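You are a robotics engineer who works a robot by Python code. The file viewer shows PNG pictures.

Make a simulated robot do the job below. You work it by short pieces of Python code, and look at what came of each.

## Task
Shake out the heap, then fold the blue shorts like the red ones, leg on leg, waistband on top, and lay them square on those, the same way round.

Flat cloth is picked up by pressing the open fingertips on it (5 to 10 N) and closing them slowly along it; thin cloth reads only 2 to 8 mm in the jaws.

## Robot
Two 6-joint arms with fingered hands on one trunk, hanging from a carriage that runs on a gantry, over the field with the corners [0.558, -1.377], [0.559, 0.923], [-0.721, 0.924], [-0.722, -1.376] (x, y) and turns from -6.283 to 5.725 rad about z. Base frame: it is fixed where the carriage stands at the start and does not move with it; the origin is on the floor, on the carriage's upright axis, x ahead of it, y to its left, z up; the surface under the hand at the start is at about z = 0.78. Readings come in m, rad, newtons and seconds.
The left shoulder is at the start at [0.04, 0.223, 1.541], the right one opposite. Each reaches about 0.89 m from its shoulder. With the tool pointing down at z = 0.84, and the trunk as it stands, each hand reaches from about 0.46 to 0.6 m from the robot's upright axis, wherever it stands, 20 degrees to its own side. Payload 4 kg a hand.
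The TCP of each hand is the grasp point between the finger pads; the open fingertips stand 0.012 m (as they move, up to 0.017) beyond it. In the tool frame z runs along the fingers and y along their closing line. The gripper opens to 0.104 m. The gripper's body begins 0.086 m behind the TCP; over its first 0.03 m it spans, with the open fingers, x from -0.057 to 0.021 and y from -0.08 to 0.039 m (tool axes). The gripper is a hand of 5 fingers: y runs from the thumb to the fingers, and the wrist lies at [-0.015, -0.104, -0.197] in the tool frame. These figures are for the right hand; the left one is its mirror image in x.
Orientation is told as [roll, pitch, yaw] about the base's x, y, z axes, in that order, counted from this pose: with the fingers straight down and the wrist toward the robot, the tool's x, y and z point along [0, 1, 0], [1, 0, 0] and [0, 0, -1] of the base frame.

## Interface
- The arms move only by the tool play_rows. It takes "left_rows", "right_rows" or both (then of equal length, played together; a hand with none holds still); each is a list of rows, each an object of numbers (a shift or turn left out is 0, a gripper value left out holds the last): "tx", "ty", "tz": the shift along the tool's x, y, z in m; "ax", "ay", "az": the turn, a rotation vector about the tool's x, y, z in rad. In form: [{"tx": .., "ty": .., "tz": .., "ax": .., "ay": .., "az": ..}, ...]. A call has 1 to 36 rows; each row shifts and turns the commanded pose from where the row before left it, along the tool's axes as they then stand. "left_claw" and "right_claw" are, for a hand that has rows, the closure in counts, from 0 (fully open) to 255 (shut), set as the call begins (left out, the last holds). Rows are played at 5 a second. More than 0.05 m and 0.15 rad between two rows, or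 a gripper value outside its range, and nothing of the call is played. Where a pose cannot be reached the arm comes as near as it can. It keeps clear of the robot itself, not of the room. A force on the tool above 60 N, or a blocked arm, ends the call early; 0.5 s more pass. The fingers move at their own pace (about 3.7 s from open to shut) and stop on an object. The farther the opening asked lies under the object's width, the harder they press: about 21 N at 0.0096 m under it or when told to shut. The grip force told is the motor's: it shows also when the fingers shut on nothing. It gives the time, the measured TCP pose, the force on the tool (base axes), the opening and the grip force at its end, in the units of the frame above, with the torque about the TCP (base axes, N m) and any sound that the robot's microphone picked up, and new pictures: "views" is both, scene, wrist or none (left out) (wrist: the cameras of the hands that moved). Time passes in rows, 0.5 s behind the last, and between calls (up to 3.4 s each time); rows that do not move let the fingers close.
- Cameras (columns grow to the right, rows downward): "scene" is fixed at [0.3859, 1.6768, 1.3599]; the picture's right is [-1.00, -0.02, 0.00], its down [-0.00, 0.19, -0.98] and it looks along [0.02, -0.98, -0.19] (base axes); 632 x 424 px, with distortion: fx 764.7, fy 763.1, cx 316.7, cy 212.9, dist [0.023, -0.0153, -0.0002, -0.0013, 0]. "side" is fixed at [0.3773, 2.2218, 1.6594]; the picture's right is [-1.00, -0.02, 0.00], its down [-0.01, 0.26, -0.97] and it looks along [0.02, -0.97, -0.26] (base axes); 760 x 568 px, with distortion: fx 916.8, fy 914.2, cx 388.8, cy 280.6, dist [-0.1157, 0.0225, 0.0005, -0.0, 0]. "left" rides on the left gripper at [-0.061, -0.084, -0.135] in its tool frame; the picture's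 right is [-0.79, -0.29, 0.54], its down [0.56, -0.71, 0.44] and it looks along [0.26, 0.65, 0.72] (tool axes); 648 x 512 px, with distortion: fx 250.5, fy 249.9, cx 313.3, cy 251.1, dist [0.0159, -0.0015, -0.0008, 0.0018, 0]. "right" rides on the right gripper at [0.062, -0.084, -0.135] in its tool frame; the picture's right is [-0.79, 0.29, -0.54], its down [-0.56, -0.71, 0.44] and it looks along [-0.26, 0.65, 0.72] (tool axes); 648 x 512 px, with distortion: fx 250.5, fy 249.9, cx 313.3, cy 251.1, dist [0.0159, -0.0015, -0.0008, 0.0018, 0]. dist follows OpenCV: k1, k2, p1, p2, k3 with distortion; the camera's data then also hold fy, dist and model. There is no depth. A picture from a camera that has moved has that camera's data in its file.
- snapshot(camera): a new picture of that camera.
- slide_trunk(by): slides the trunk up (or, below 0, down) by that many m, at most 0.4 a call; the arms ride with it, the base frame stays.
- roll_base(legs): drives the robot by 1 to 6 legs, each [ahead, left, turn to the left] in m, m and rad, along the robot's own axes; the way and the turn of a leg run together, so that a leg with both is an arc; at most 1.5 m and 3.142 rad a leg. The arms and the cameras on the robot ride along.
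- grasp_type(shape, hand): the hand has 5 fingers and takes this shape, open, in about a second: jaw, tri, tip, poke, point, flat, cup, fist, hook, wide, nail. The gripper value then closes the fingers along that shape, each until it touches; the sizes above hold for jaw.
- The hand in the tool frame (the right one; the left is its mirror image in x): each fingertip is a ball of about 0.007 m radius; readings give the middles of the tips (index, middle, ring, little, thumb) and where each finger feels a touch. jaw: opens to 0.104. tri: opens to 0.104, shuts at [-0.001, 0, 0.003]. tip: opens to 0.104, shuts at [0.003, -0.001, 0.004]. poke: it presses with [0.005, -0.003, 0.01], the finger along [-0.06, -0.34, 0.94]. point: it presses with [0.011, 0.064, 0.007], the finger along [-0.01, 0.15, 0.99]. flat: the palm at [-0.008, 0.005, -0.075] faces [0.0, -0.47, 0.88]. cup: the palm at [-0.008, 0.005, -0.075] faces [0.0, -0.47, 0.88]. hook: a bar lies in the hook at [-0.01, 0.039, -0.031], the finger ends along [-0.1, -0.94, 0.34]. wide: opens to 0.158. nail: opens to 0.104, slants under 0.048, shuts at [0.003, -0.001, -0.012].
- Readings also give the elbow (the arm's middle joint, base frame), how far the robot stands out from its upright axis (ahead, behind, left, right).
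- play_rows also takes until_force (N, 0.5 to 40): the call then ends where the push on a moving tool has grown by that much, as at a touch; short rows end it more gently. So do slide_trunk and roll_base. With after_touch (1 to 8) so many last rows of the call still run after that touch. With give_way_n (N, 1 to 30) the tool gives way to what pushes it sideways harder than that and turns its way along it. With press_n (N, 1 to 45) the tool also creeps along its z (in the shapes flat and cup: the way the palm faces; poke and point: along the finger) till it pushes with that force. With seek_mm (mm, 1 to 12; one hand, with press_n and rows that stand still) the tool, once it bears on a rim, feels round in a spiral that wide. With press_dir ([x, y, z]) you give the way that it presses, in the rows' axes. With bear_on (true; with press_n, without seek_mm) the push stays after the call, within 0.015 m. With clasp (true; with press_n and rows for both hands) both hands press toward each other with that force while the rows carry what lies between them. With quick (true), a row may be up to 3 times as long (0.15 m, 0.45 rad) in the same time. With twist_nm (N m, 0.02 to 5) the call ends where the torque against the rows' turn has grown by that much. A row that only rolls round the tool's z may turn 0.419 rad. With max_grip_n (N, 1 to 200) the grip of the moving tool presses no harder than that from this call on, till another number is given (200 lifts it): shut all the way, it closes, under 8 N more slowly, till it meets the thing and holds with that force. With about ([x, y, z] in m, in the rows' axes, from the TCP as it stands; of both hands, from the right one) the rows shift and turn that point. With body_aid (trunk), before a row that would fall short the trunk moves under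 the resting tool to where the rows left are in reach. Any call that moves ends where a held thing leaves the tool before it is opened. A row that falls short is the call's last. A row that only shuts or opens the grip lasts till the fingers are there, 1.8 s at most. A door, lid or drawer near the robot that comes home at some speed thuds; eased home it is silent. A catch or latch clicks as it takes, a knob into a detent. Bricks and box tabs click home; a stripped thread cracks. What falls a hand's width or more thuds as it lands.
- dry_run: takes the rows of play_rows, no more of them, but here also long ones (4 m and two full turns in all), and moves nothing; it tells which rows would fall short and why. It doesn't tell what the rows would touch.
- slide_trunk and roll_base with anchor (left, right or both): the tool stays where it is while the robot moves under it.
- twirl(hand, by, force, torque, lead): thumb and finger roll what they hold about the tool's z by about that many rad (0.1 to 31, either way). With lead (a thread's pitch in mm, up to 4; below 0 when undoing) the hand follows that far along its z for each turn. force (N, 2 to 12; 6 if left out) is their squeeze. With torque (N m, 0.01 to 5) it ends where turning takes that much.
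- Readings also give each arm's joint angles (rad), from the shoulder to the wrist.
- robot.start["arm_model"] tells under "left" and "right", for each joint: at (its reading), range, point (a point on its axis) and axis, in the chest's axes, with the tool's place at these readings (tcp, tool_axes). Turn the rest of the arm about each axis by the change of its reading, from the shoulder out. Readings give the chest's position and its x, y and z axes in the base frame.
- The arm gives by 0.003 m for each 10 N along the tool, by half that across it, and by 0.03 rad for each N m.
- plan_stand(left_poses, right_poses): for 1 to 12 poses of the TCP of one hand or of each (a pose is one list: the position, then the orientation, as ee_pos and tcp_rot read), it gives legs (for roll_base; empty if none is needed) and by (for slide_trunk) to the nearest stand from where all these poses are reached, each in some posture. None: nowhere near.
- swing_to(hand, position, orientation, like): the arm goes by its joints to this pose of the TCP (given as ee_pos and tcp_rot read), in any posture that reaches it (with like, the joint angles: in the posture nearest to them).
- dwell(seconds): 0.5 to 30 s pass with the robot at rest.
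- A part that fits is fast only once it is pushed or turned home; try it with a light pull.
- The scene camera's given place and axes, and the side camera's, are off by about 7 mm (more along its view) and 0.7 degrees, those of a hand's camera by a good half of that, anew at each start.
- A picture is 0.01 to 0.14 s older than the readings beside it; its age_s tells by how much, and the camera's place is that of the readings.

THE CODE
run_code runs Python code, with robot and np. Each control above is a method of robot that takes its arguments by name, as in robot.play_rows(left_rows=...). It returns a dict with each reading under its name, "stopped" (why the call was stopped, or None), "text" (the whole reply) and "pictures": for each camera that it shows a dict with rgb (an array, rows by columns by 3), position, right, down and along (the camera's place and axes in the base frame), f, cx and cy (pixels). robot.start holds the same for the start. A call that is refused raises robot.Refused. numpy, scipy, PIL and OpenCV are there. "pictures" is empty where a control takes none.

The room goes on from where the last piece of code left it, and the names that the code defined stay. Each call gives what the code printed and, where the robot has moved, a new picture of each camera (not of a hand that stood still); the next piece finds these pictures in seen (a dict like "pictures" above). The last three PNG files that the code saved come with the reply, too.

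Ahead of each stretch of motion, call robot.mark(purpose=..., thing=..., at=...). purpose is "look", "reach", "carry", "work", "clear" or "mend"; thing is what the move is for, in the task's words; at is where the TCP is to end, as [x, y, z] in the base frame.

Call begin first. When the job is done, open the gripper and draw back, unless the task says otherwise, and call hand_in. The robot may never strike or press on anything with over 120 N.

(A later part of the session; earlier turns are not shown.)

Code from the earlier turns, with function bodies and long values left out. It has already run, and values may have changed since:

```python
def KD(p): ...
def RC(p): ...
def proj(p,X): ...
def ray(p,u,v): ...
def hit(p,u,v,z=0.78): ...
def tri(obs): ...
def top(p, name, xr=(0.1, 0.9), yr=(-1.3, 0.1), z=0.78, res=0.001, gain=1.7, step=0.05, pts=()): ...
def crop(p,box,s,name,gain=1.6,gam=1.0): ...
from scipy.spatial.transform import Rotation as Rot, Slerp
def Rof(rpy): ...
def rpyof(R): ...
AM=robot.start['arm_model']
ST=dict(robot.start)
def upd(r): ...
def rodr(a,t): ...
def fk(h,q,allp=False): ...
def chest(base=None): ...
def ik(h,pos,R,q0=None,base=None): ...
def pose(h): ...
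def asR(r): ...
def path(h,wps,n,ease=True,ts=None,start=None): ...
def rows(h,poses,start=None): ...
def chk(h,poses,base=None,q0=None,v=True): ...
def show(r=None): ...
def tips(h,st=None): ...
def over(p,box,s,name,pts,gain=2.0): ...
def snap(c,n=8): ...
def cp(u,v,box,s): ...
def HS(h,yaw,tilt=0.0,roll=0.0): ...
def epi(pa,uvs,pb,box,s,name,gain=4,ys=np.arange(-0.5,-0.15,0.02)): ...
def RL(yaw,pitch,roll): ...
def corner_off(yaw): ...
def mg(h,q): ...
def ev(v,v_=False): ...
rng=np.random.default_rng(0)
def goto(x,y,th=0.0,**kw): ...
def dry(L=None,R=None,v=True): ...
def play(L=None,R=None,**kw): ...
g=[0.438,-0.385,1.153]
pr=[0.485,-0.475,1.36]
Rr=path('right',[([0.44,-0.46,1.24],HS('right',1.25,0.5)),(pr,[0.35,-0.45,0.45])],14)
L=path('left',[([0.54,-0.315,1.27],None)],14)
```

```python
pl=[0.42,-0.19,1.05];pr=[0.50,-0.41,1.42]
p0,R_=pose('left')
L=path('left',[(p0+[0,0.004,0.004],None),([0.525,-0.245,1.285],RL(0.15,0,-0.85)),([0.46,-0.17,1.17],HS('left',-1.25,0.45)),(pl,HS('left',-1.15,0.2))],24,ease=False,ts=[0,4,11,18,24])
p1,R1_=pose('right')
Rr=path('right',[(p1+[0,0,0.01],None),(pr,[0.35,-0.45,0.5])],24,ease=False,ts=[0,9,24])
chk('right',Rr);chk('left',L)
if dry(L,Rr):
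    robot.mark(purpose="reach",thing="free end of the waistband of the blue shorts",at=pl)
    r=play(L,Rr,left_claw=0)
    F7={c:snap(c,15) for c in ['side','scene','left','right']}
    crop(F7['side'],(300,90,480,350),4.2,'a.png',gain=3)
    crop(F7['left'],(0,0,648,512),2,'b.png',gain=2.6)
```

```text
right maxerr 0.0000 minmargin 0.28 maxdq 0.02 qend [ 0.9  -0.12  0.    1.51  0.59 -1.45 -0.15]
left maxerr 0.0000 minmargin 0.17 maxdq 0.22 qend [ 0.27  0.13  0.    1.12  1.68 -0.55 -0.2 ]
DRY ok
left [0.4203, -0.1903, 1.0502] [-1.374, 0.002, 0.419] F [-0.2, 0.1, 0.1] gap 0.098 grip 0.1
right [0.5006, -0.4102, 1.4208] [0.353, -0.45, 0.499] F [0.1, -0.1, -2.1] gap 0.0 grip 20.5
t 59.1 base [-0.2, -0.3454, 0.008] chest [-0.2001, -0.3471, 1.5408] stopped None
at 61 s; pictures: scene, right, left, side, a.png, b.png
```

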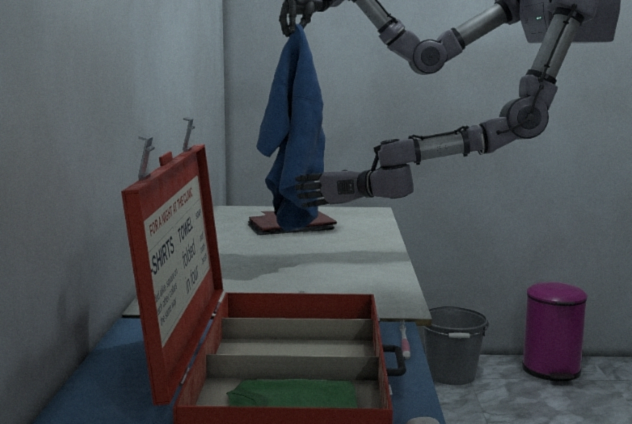

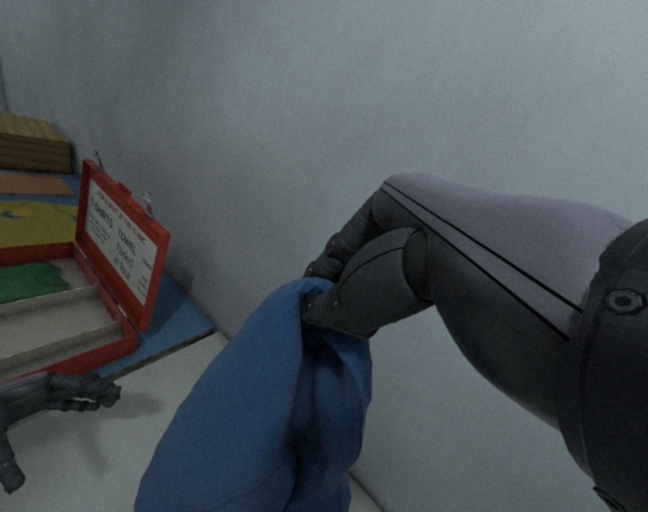

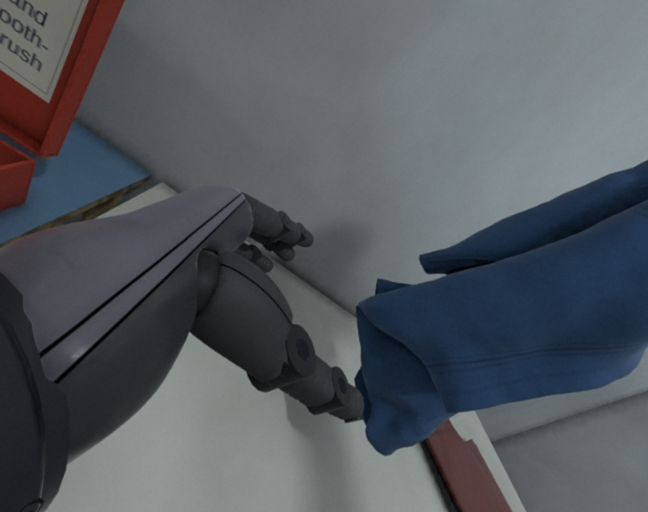

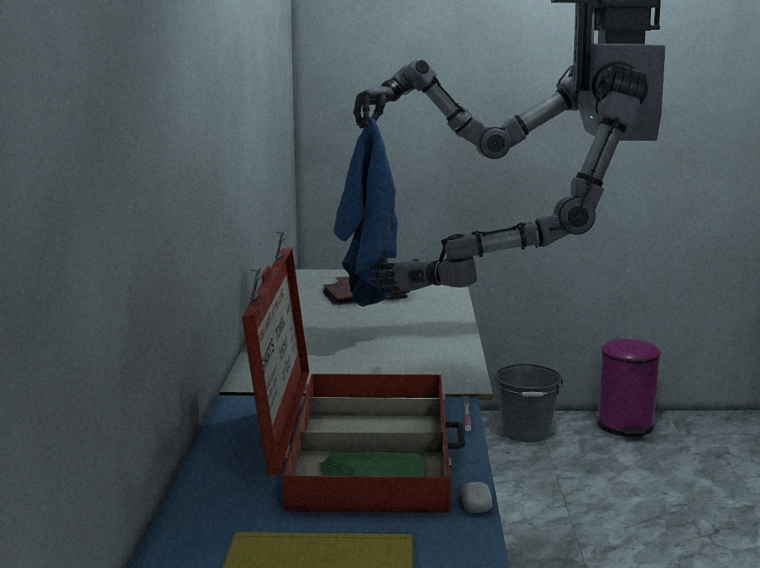

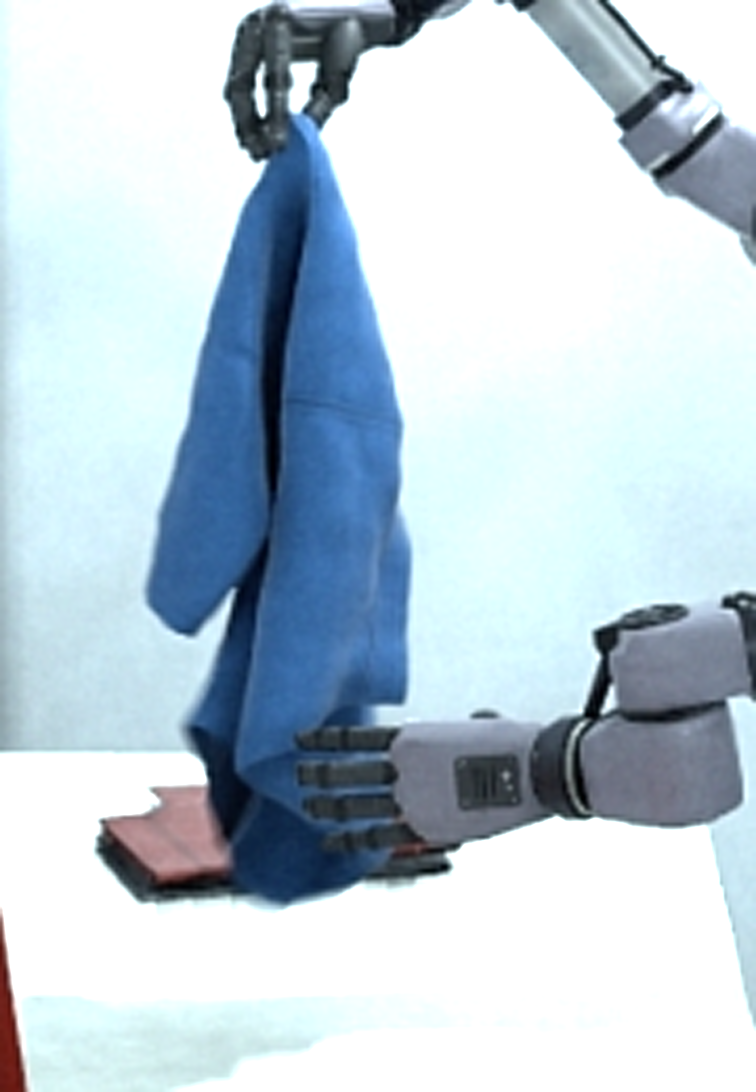

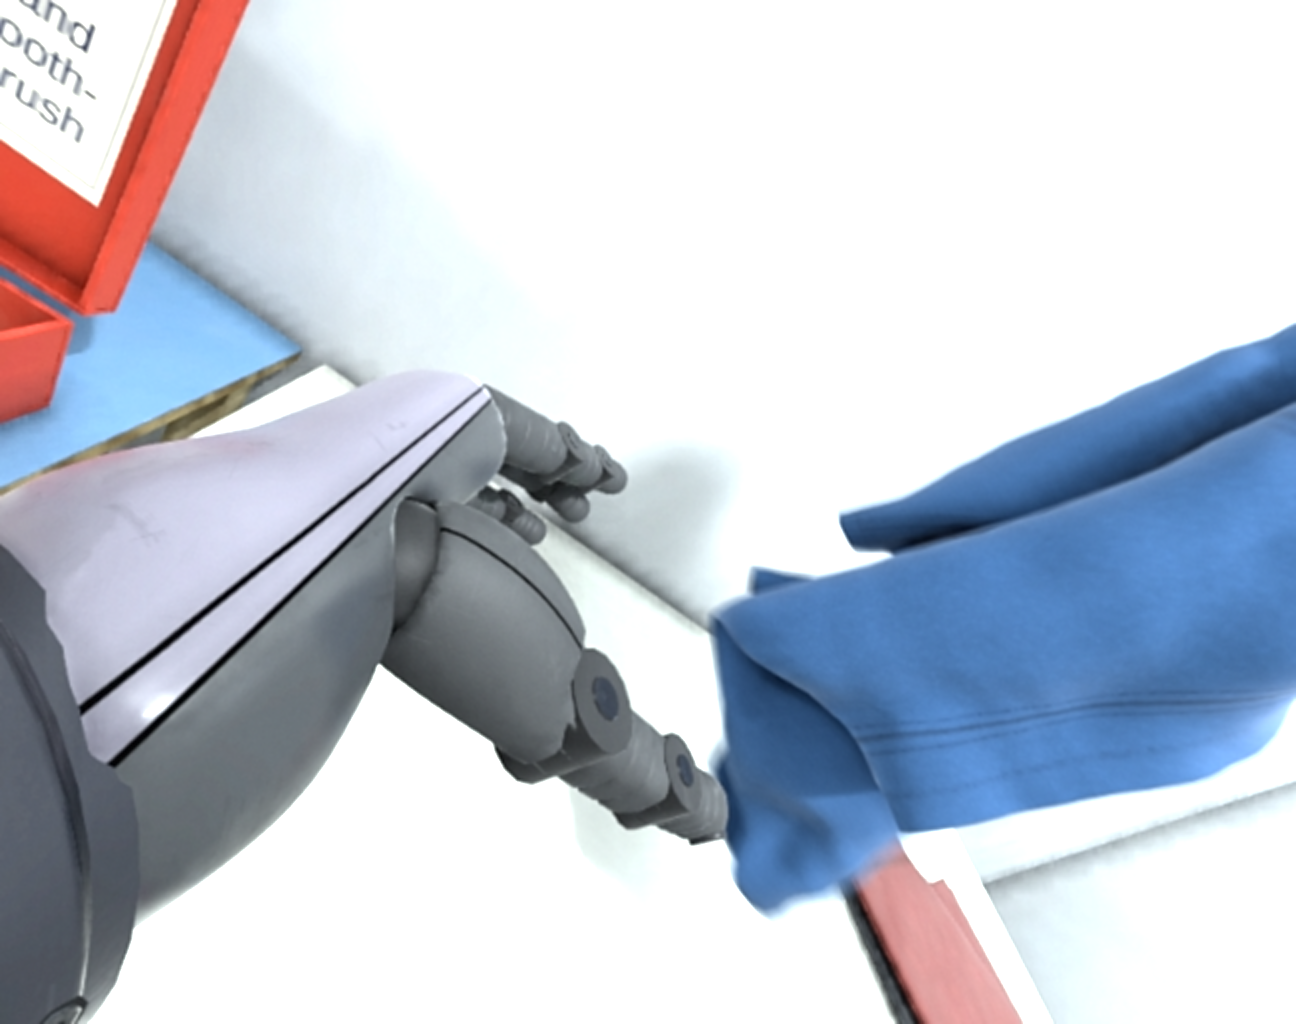

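```python
F7={c:snap(c,20) for c in ['side','scene','left','right']}
crop(F7['side'],(330,170,420,310),8,'a.png',gain=4)
crop(F7['left'],(340,240,648,470),4,'b.png',gain=3.2)
b=(300,90)
for nm,s,l in [('corner',(406,700),(903,830)),('seam end',(366,702),(862,742)),('fold tip',(238,770),(716,618))]:
    print(nm,tri([(F7['side'],*cp(*s,b,4.2)),(F7['left'],*cp(*l,(0,0),2))]))
```

```text
corner (array([ 0.414, -0.366,  1.039]), [array([0.1, 0.4]), array([ 0.9, -0.7])])
seam end (array([ 0.442, -0.342,  1.044]), [array([-0. , -0.2]), array([-0.7,  0.5])])
fold tip (array([ 0.527, -0.303,  1.005]), [array([0.1, 0.2]), array([ 0.2, -0.2])])
at 65 s; pictures: a.png, b.png
```

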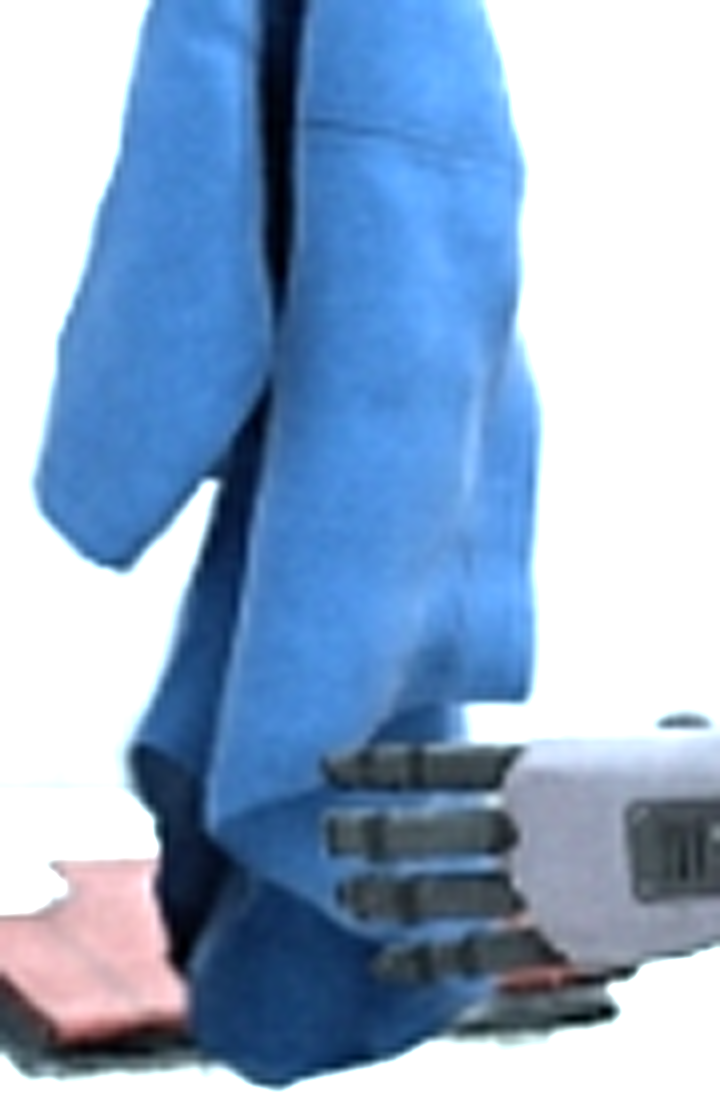

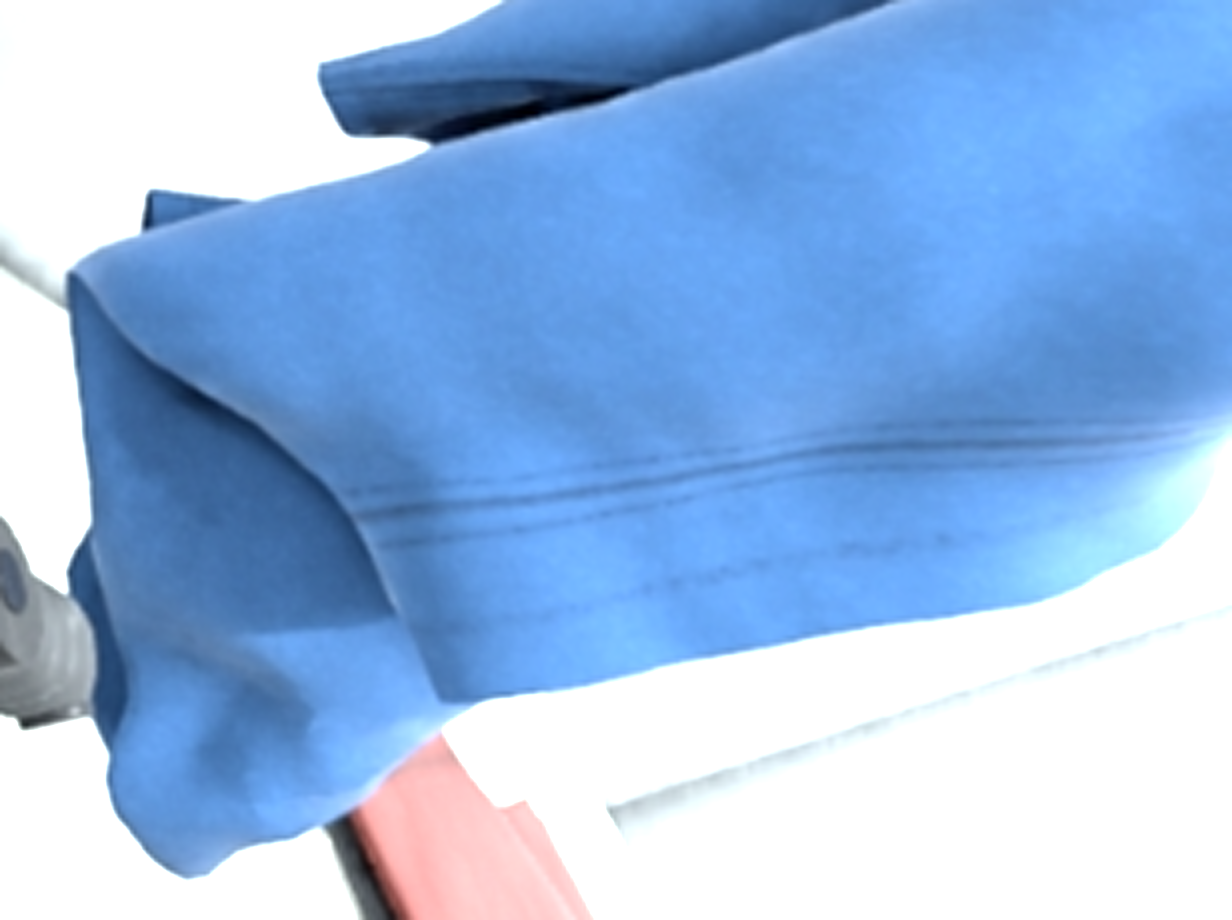

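```python
def mg(h,q):
    rg=np.array(AM[h]['range']);m=np.minimum(q-rg[:,0],rg[:,1]-q);m[2]=9;m[3]=min(m[3],(q[3]-0.3)*0.6)
    m[1]=min(m[1],q[1]+np.interp(q[0],[0.1,0.8],[0.19,0.4]))
    return m.min()
def Rz(a): return Rot.from_euler('z',a).as_matrix()
B=[0,0,0,1.541]
def ev(v,v_=False):
    x,y,z,yaw,pitch,roll,tilt,dl=v
    pr=np.array([x,y,z]);D=yaw-0.5
    qr,er,_=ik('right',pr,RL(yaw,pitch,roll),[1.0,-0.2,0,1.2,0.0,-1.2,0.8],base=B)
    ql,el,_=ik('left',pr+Rz(D)@[-0.07,0.055,-0.36],HS('left',0.7+D-dl,tilt),[0.4,-0.1,0,1.2,1.2,-0.3,0.2],base=B)
    s=min(mg('left',ql)-10*el,mg('right',qr)-10*er)
    if v_: print(np.round(v,2),round(s,2),ql,qr)
    return s
for dmax in [0.3,0.55]:
    lo=np.array([0.55,-0.12,1.30,-1.2,-0.5,0.2,-0.3,0.0]);hi=np.array([0.8,0.12,1.44,0.2,0.4,1.0,0.5,dmax])
    v=np.array([0.72,-0.04,1.38,-0.5,0,0.8,0.1,dmax]);s=ev(v)
    for i in range(400):
        w=np.clip(v+rng.normal(size=8)*(hi-lo)*0.12*(rng.random(8)<0.6),lo,hi);t=ev(w)
        if t>s: v,s=w,t
    ev(v,True)
```

```text
[ 0.73 -0.04  1.43 -0.62  0.4   0.98  0.49  0.25] 0.18 [ 0.666 -0.176  0.     0.661  2.168  0.225 -0.992] [ 0.973 -0.202  0.     1.332  0.346 -1.417  0.976]
[ 0.76 -0.02  1.44 -0.37  0.4   0.95  0.41  0.54] 0.24 [ 0.632 -0.106  0.     0.698  2.436  0.108 -1.192] [ 1.223 -0.142  0.     0.895  0.593 -1.375  0.724]
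at 65 s; pictures: none, as the robot has not moved
```

```python
def ev(v,v_=False):
    x,y,z,yaw,pitch,roll,tilt,dl=v
    pr=np.array([x,y,z]);D=yaw-0.5
    qr,er,_=ik('right',pr,RL(yaw,pitch,roll),[1.0,-0.2,0,1.2,0.0,-1.2,0.8],base=B)
    ql,el,_=ik('left',pr+Rz(D)@[-0.07,0.055,-0.36],HS('left',0.7+D-dl,tilt),[0.4,-0.1,0,1.2,1.2,-0.4,0.2],base=B)
    s=min(mg('left',ql)-10*el,mg('right',qr)-10*er,-ql[5]-0.1)
    if v_: print(np.round(v,2),round(s,2),ql,qr)
    return s
for dmax in [0.5,0.7]:
    lo=np.array([0.55,-0.12,1.36,-1.2,-0.4,0.2,-0.3,0.0]);hi=np.array([0.8,0.12,1.44,0.2,0.15,0.9,0.55,dmax])
    v=np.array([0.70,-0.04,1.42,-0.4,0,0.8,0.4,dmax]);s=ev(v)
    for i in range(400):
        w=np.clip(v+rng.normal(size=8)*(hi-lo)*0.12*(rng.random(8)<0.6),lo,hi);t=ev(w)
        if t>s: v,s=w,t
    ev(v,True)
```

```text
[ 0.69 -0.05  1.42 -0.47  0.13  0.76  0.55  0.49] 0.04 [ 0.421 -0.235  0.     0.718 -1.636 -0.143  2.683] [ 0.892 -0.356  0.     1.532 -0.04  -1.572  0.839]
[ 0.72 -0.08  1.44 -0.49  0.15  0.69  0.24  0.68] 0.14 [ 0.677 -0.117  0.     0.539  2.123 -0.251 -0.851] [ 1.04  -0.255  0.     1.336  0.029 -1.577  0.847]
at 65 s; pictures: none, as the robot has not moved
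```

```python
pr=[0.52,-0.415,1.44]
Rr=path('right',[(pr,RL(-0.5,0.1,0.75))],16)
chk('right',Rr)
if dry(R=Rr):
    robot.mark(purpose="reach",thing="free end of the waistband of the blue shorts",at=pr)
    r=play(R=Rr)
    F7={c:snap(c,15) for c in ['scene','side','left']}
    F7={c:snap(c,10) for c in ['side','scene','left']}
    crop(F7['side'],(310,170,420,310),8,'a.png',gain=4)
    crop(F7['left'],(260,150,648,470),3,'b.png',gain=3.2)
```

```text
right maxerr 0.0000 minmargin 0.12 maxdq 0.08 qend [ 0.98 -0.29  0.    1.43 -0.02 -1.53  0.88]
DRY ok
left [0.4201, -0.1901, 1.0506] [-1.372, 0.002, 0.419] F [0.1, 0.2, -0.1] gap 0.098 grip 0.0
right [0.5197, -0.4143, 1.4393] [0.747, 0.073, -0.431] F [0.3, -0.2, -2.2] gap 0.0 grip 20.9
t 68.7 base [-0.2, -0.3454, 0.008] chest [-0.2, -0.3471, 1.5408] stopped None
at 70 s; pictures: scene, right, side, a.png, b.png
```

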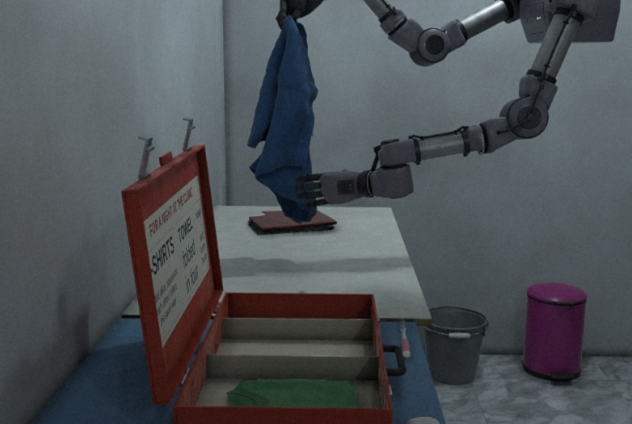

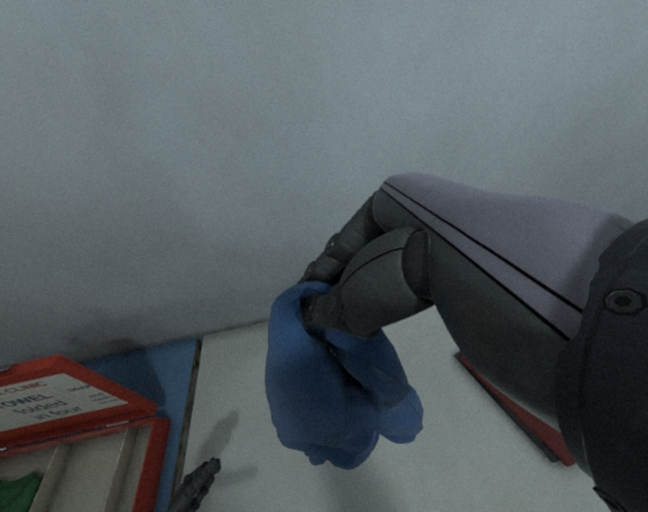

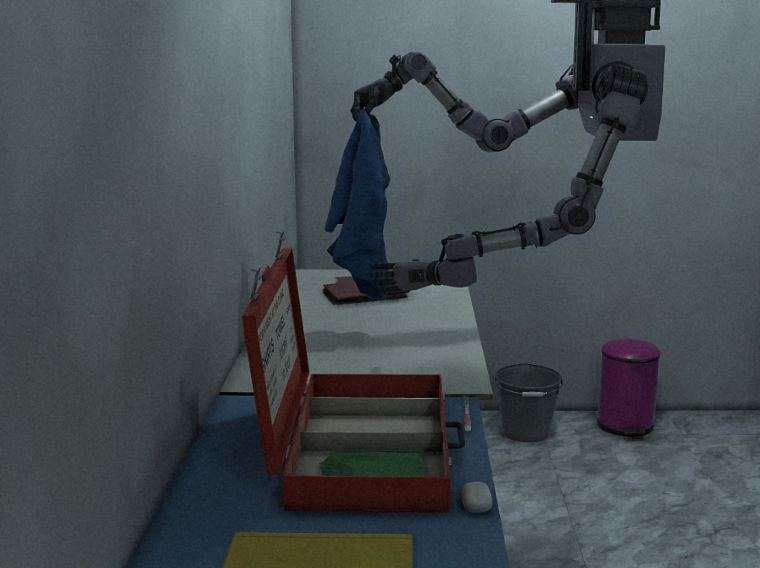

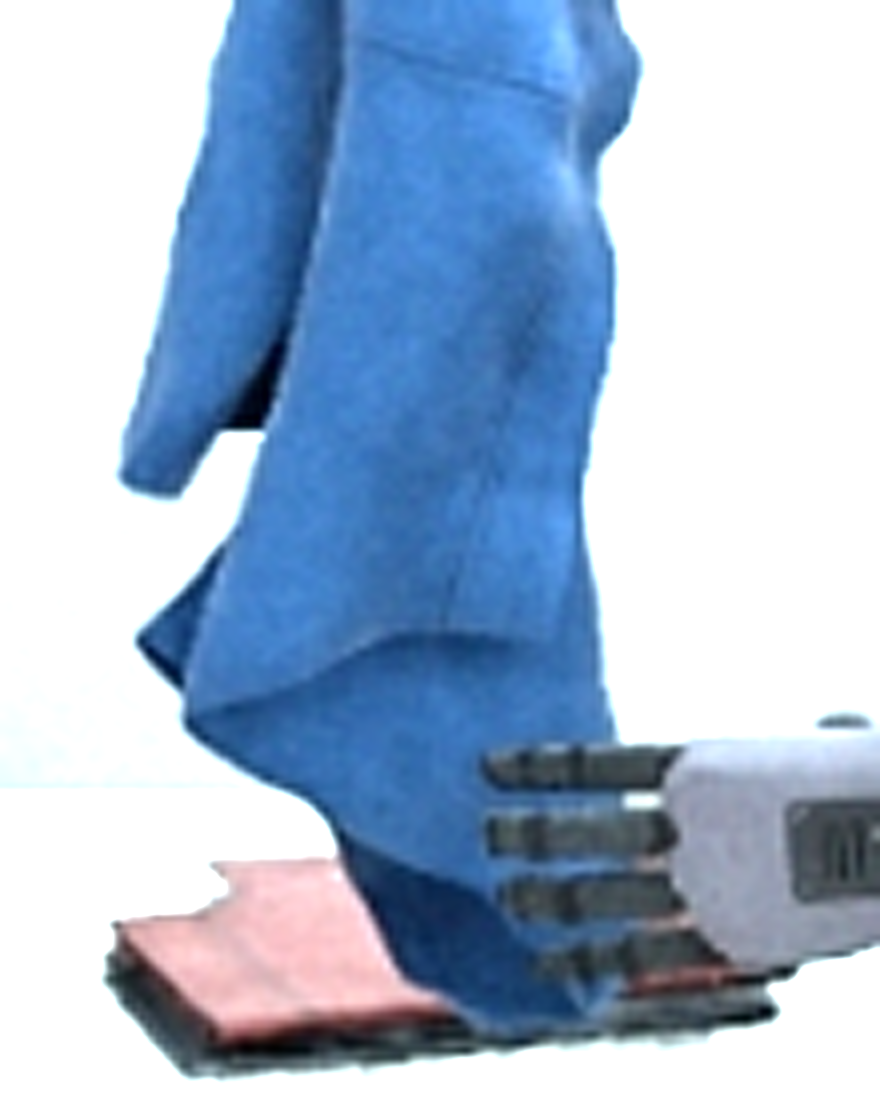

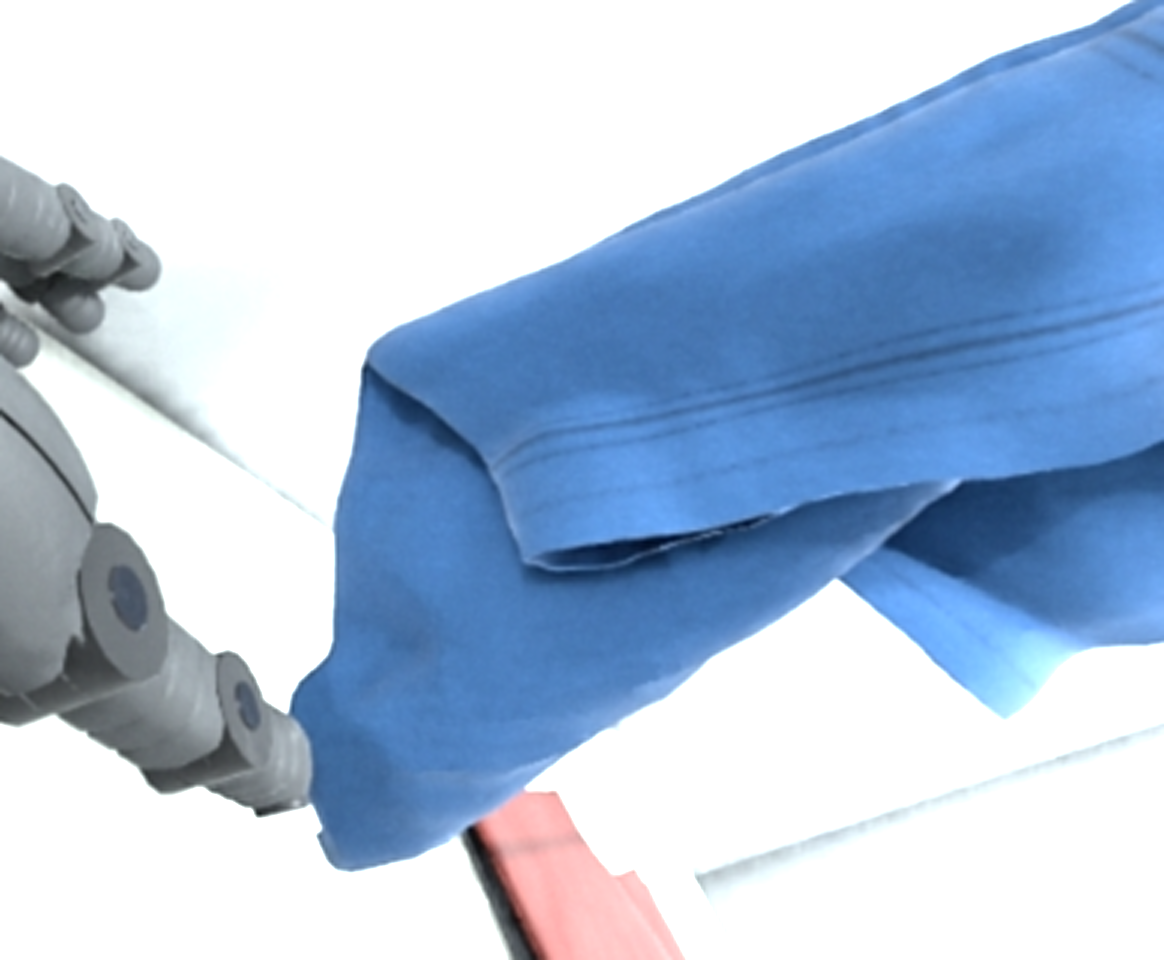

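```python
for nm,s,l in [('corner',(548,640),(528,562)),('seam end',(447,632),(497,466)),('fold tip',(186,718),(368,360))]:
    print(nm,tri([(F7['side'],*cp(*s,(310,170),8)),(F7['left'],*cp(*l,(260,150),3))]))
epi(F7['side'],[cp(565,560,(310,170),8),cp(580,480,(310,170),8),cp(600,640,(310,170),8),cp(548,700,(310,170),8)],F7['left'],(260,150,648,470),3,'a.png',gain=3,ys=np.arange(-0.46,-0.27,0.02))
```

```text
corner (array([ 0.466, -0.338,  1.066]), [array([0. , 0.1]), array([ 0.2, -0.1])])
seam end (array([ 0.502, -0.332,  1.071]), [array([-0. , -0.4]), array([-1.2,  0.6])])
fold tip (array([ 0.596, -0.327,  1.041]), [array([-0.1, -0.6]), array([-1. ,  0.7])])
0 [ 0.46  -0.33   1.097]
1 [ 0.454 -0.33   1.126]
2 [ 0.447 -0.33   1.068]
3 [ 0.466 -0.33   1.046]
at 70 s; pictures: a.png
```

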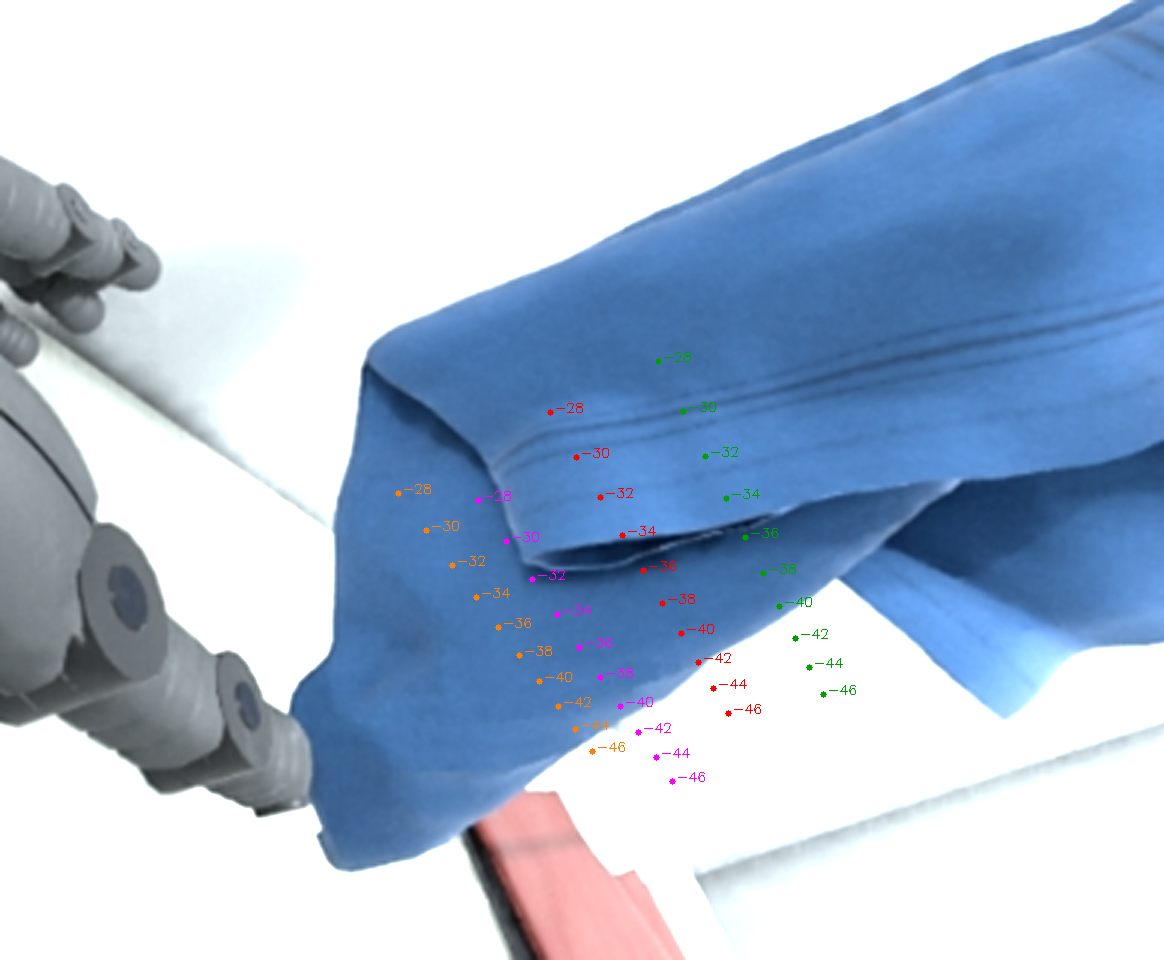

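```python
psi=-1.05;Rg=HS('left',psi,0.2)
def tcp_for_thumb(t,R,yy=-0.057): return np.array(t)-R@np.array([0,yy,0.003])
p1=tcp_for_thumb([0.425,-0.345,1.092],Rg);p2=tcp_for_thumb([0.452,-0.372,1.093],Rg);p3=tcp_for_thumb([0.483,-0.371,1.093],Rg)
print(p1,p2,p3)
L=path('left',[(p1,Rg),(p2,Rg),(p3,Rg)],14)
q,_,_=chk('left',L)
pf=np.array([0.497,-0.353,1.093]);L2=path('left',[(pf,Rg)],13,ease=False,start=L[-1]);chk('left',L2,q0=q)
print(min(tips('left',{**ST,'left_ee_pos':p,'left_tcp_rot':rpyof(R)})[:3,1].min() for p,R in L))
if dry(L=L+L2):
    robot.mark(purpose="reach",thing="free end of the waistband of the blue shorts",at=list(pf))
    r=play(L=L)
    F8={c:snap(c,8) for c in ['side','left']}
    crop(F8['side'],(310,170,450,310),7,'a.png',gain=4)
    crop(F8['left'],(200,150,588,470),3,'b.png',gain=3.2)
```

```text
[ 0.473 -0.314  1.093] [ 0.5   -0.341  1.094] [ 0.531 -0.34   1.094]
left maxerr 0.0000 minmargin 0.20 maxdq 0.40 qend [ 0.73 -0.11  0.    0.46  2.08 -0.36 -0.8 ]
left maxerr 0.0000 minmargin 0.19 maxdq 0.16 qend [ 0.48 -0.22  0.    0.92  1.34 -0.27 -0.13]
-0.31681335869808464
DRY ok
left [0.5313, -0.3399, 1.0931] [-1.368, 0.0, 0.524] F [-0.1, 0.1, 0.2] gap 0.098 grip 0.0
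right [0.5195, -0.4149, 1.4395] [0.747, 0.073, -0.429] F [0.3, -0.2, -1.8] gap 0.0 grip 21.3
t 73.9 base [-0.2, -0.3454, 0.008] chest [-0.2, -0.3471, 1.5406] stopped None
at 75 s; pictures: scene, left, side, a.png, b.png
```

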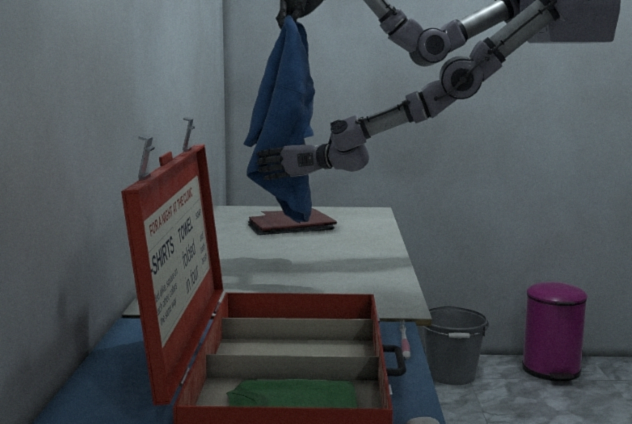

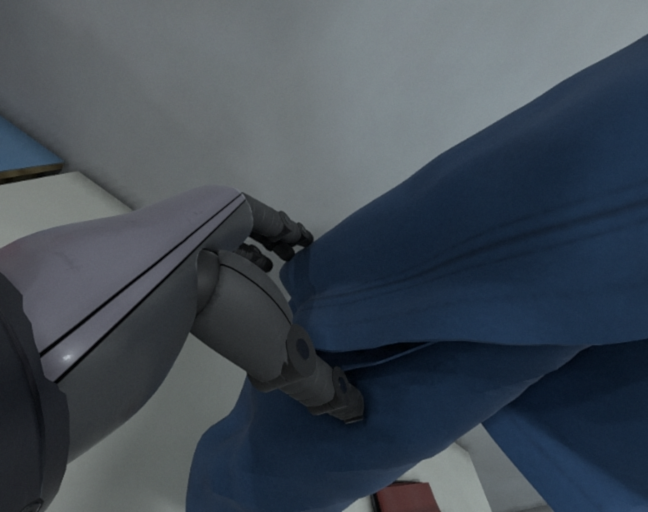

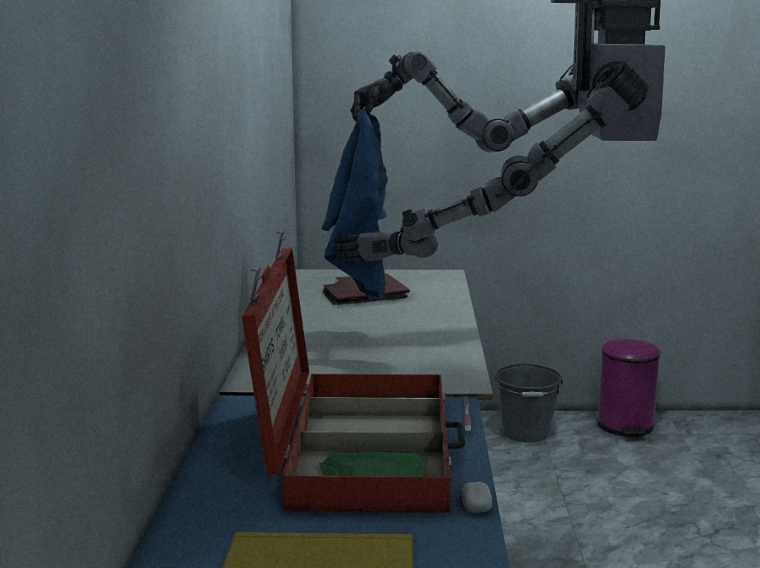

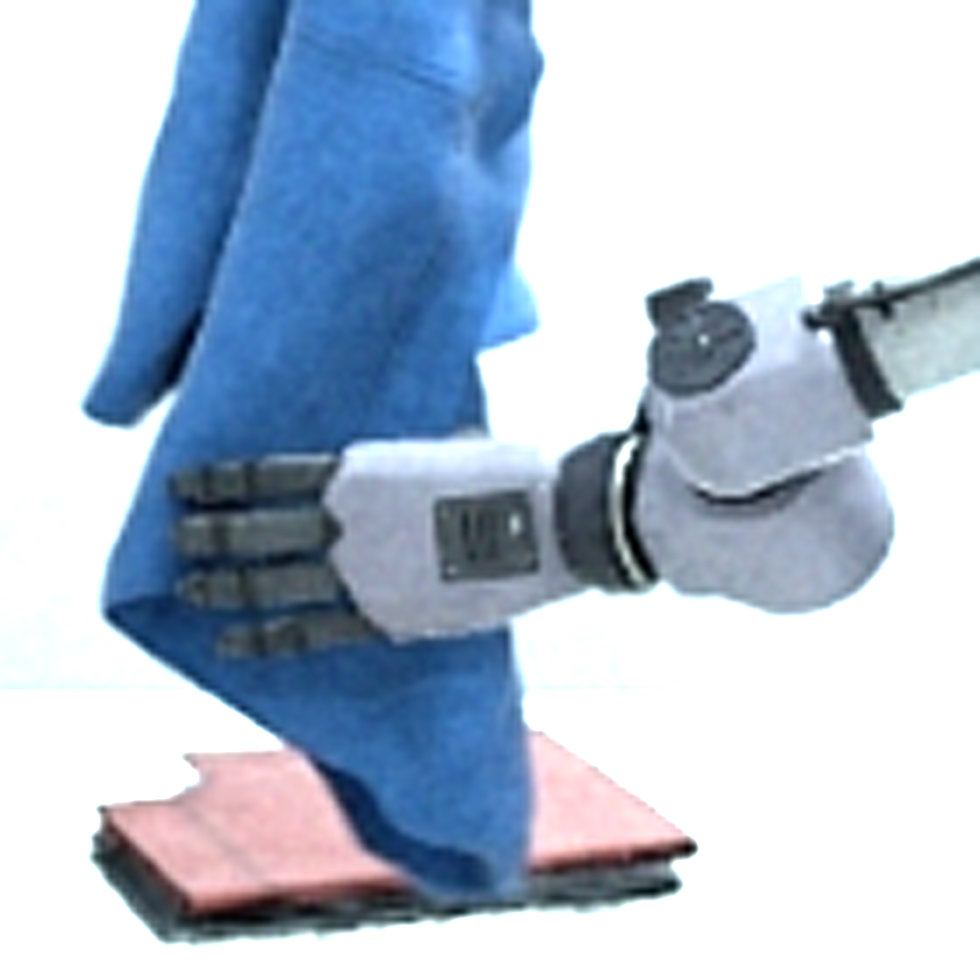

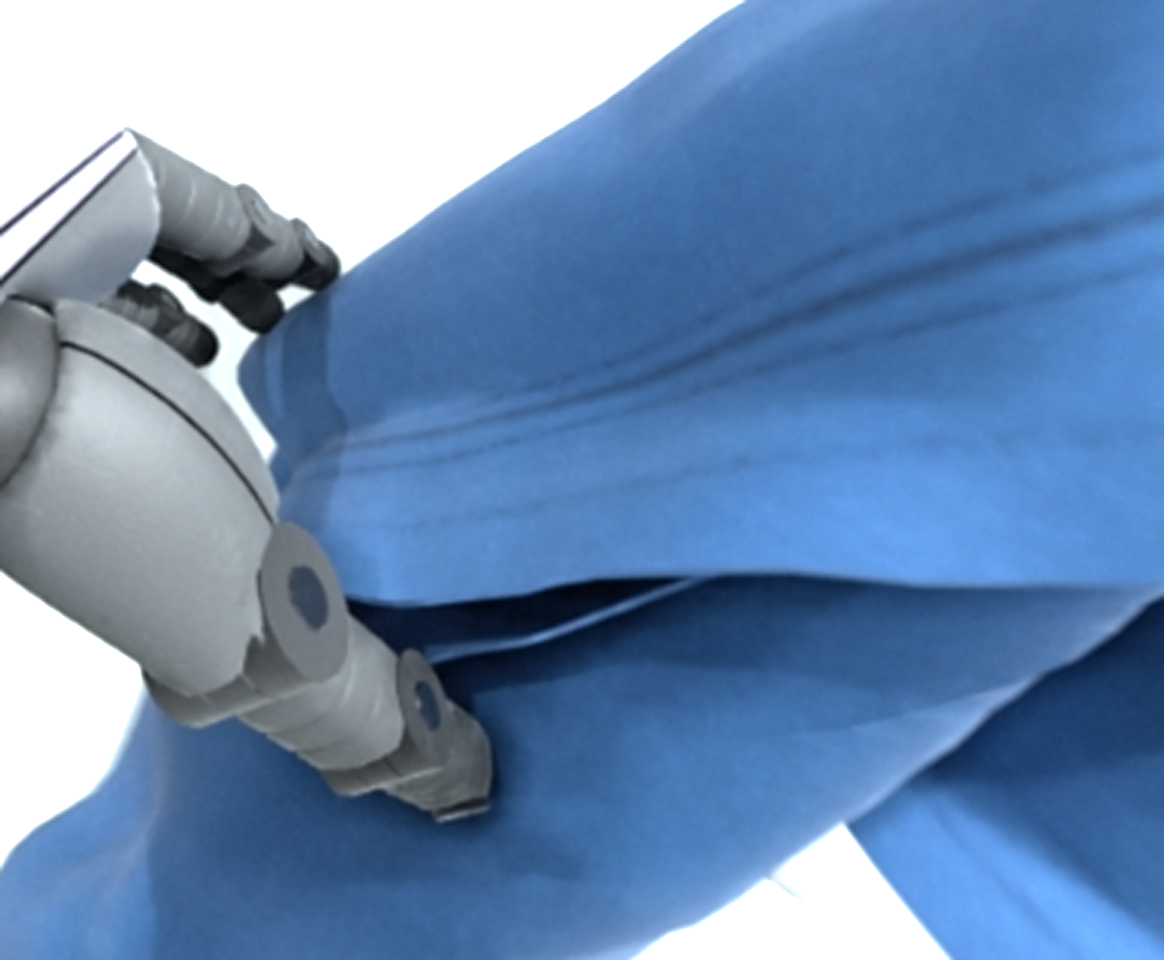

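```python
show()
pf=np.array([0.503,-0.354,1.093])
L2=path('left',[(pf,Rg)],13,ease=False);L2+=[L2[-1]]*5
if dry(L=L2):
    robot.mark(purpose="reach",thing="free end of the waistband of the blue shorts",at=[float(x) for x in pf])
    r=play(L=L2,left_claw=255)
    print(ST['left_fingertips'])
    F8={c:snap(c,8) for c in ['side','left']}
    crop(F8['side'],(310,170,450,310),7,'a.png',gain=4)
    crop(F8['left'],(200,150,588,470),3,'b.png',gain=3.2)
```

```text
left [0.5313, -0.3399, 1.0931] [-1.368, 0.0, 0.524] F [-0.1, 0.1, 0.2] gap 0.098 grip 0.0
right [0.5195, -0.4149, 1.4395] [0.747, 0.073, -0.429] F [0.3, -0.2, -1.8] gap 0.0 grip 21.3
t 73.9 base [-0.2, -0.3454, 0.008] chest [-0.2, -0.3471, 1.5406] stopped None
DRY ok
left [0.5036, -0.354, 1.0935] [-1.368, 0.0, 0.524] F [0.1, 0.4, 0.4] gap 0.0 grip 20.8
right [0.5195, -0.4147, 1.4394] [0.747, 0.073, -0.429] F [0.2, -0.2, -2.2] gap 0.0 grip 21.1
t 79.7 base [-0.2, -0.3454, 0.008] chest [-0.2001, -0.3471, 1.5409] stopped None
[[-0.0056, 0.003, 0.0036], [0.0101, 0.0022, 0.0047], [0.0261, 0.0004, -0.0003], [0.0515, 0.0398, -0.0124], [-0.0001, -0.0107, 0.0032]]
at 80 s; pictures: scene, left, side, a.png, b.png
```

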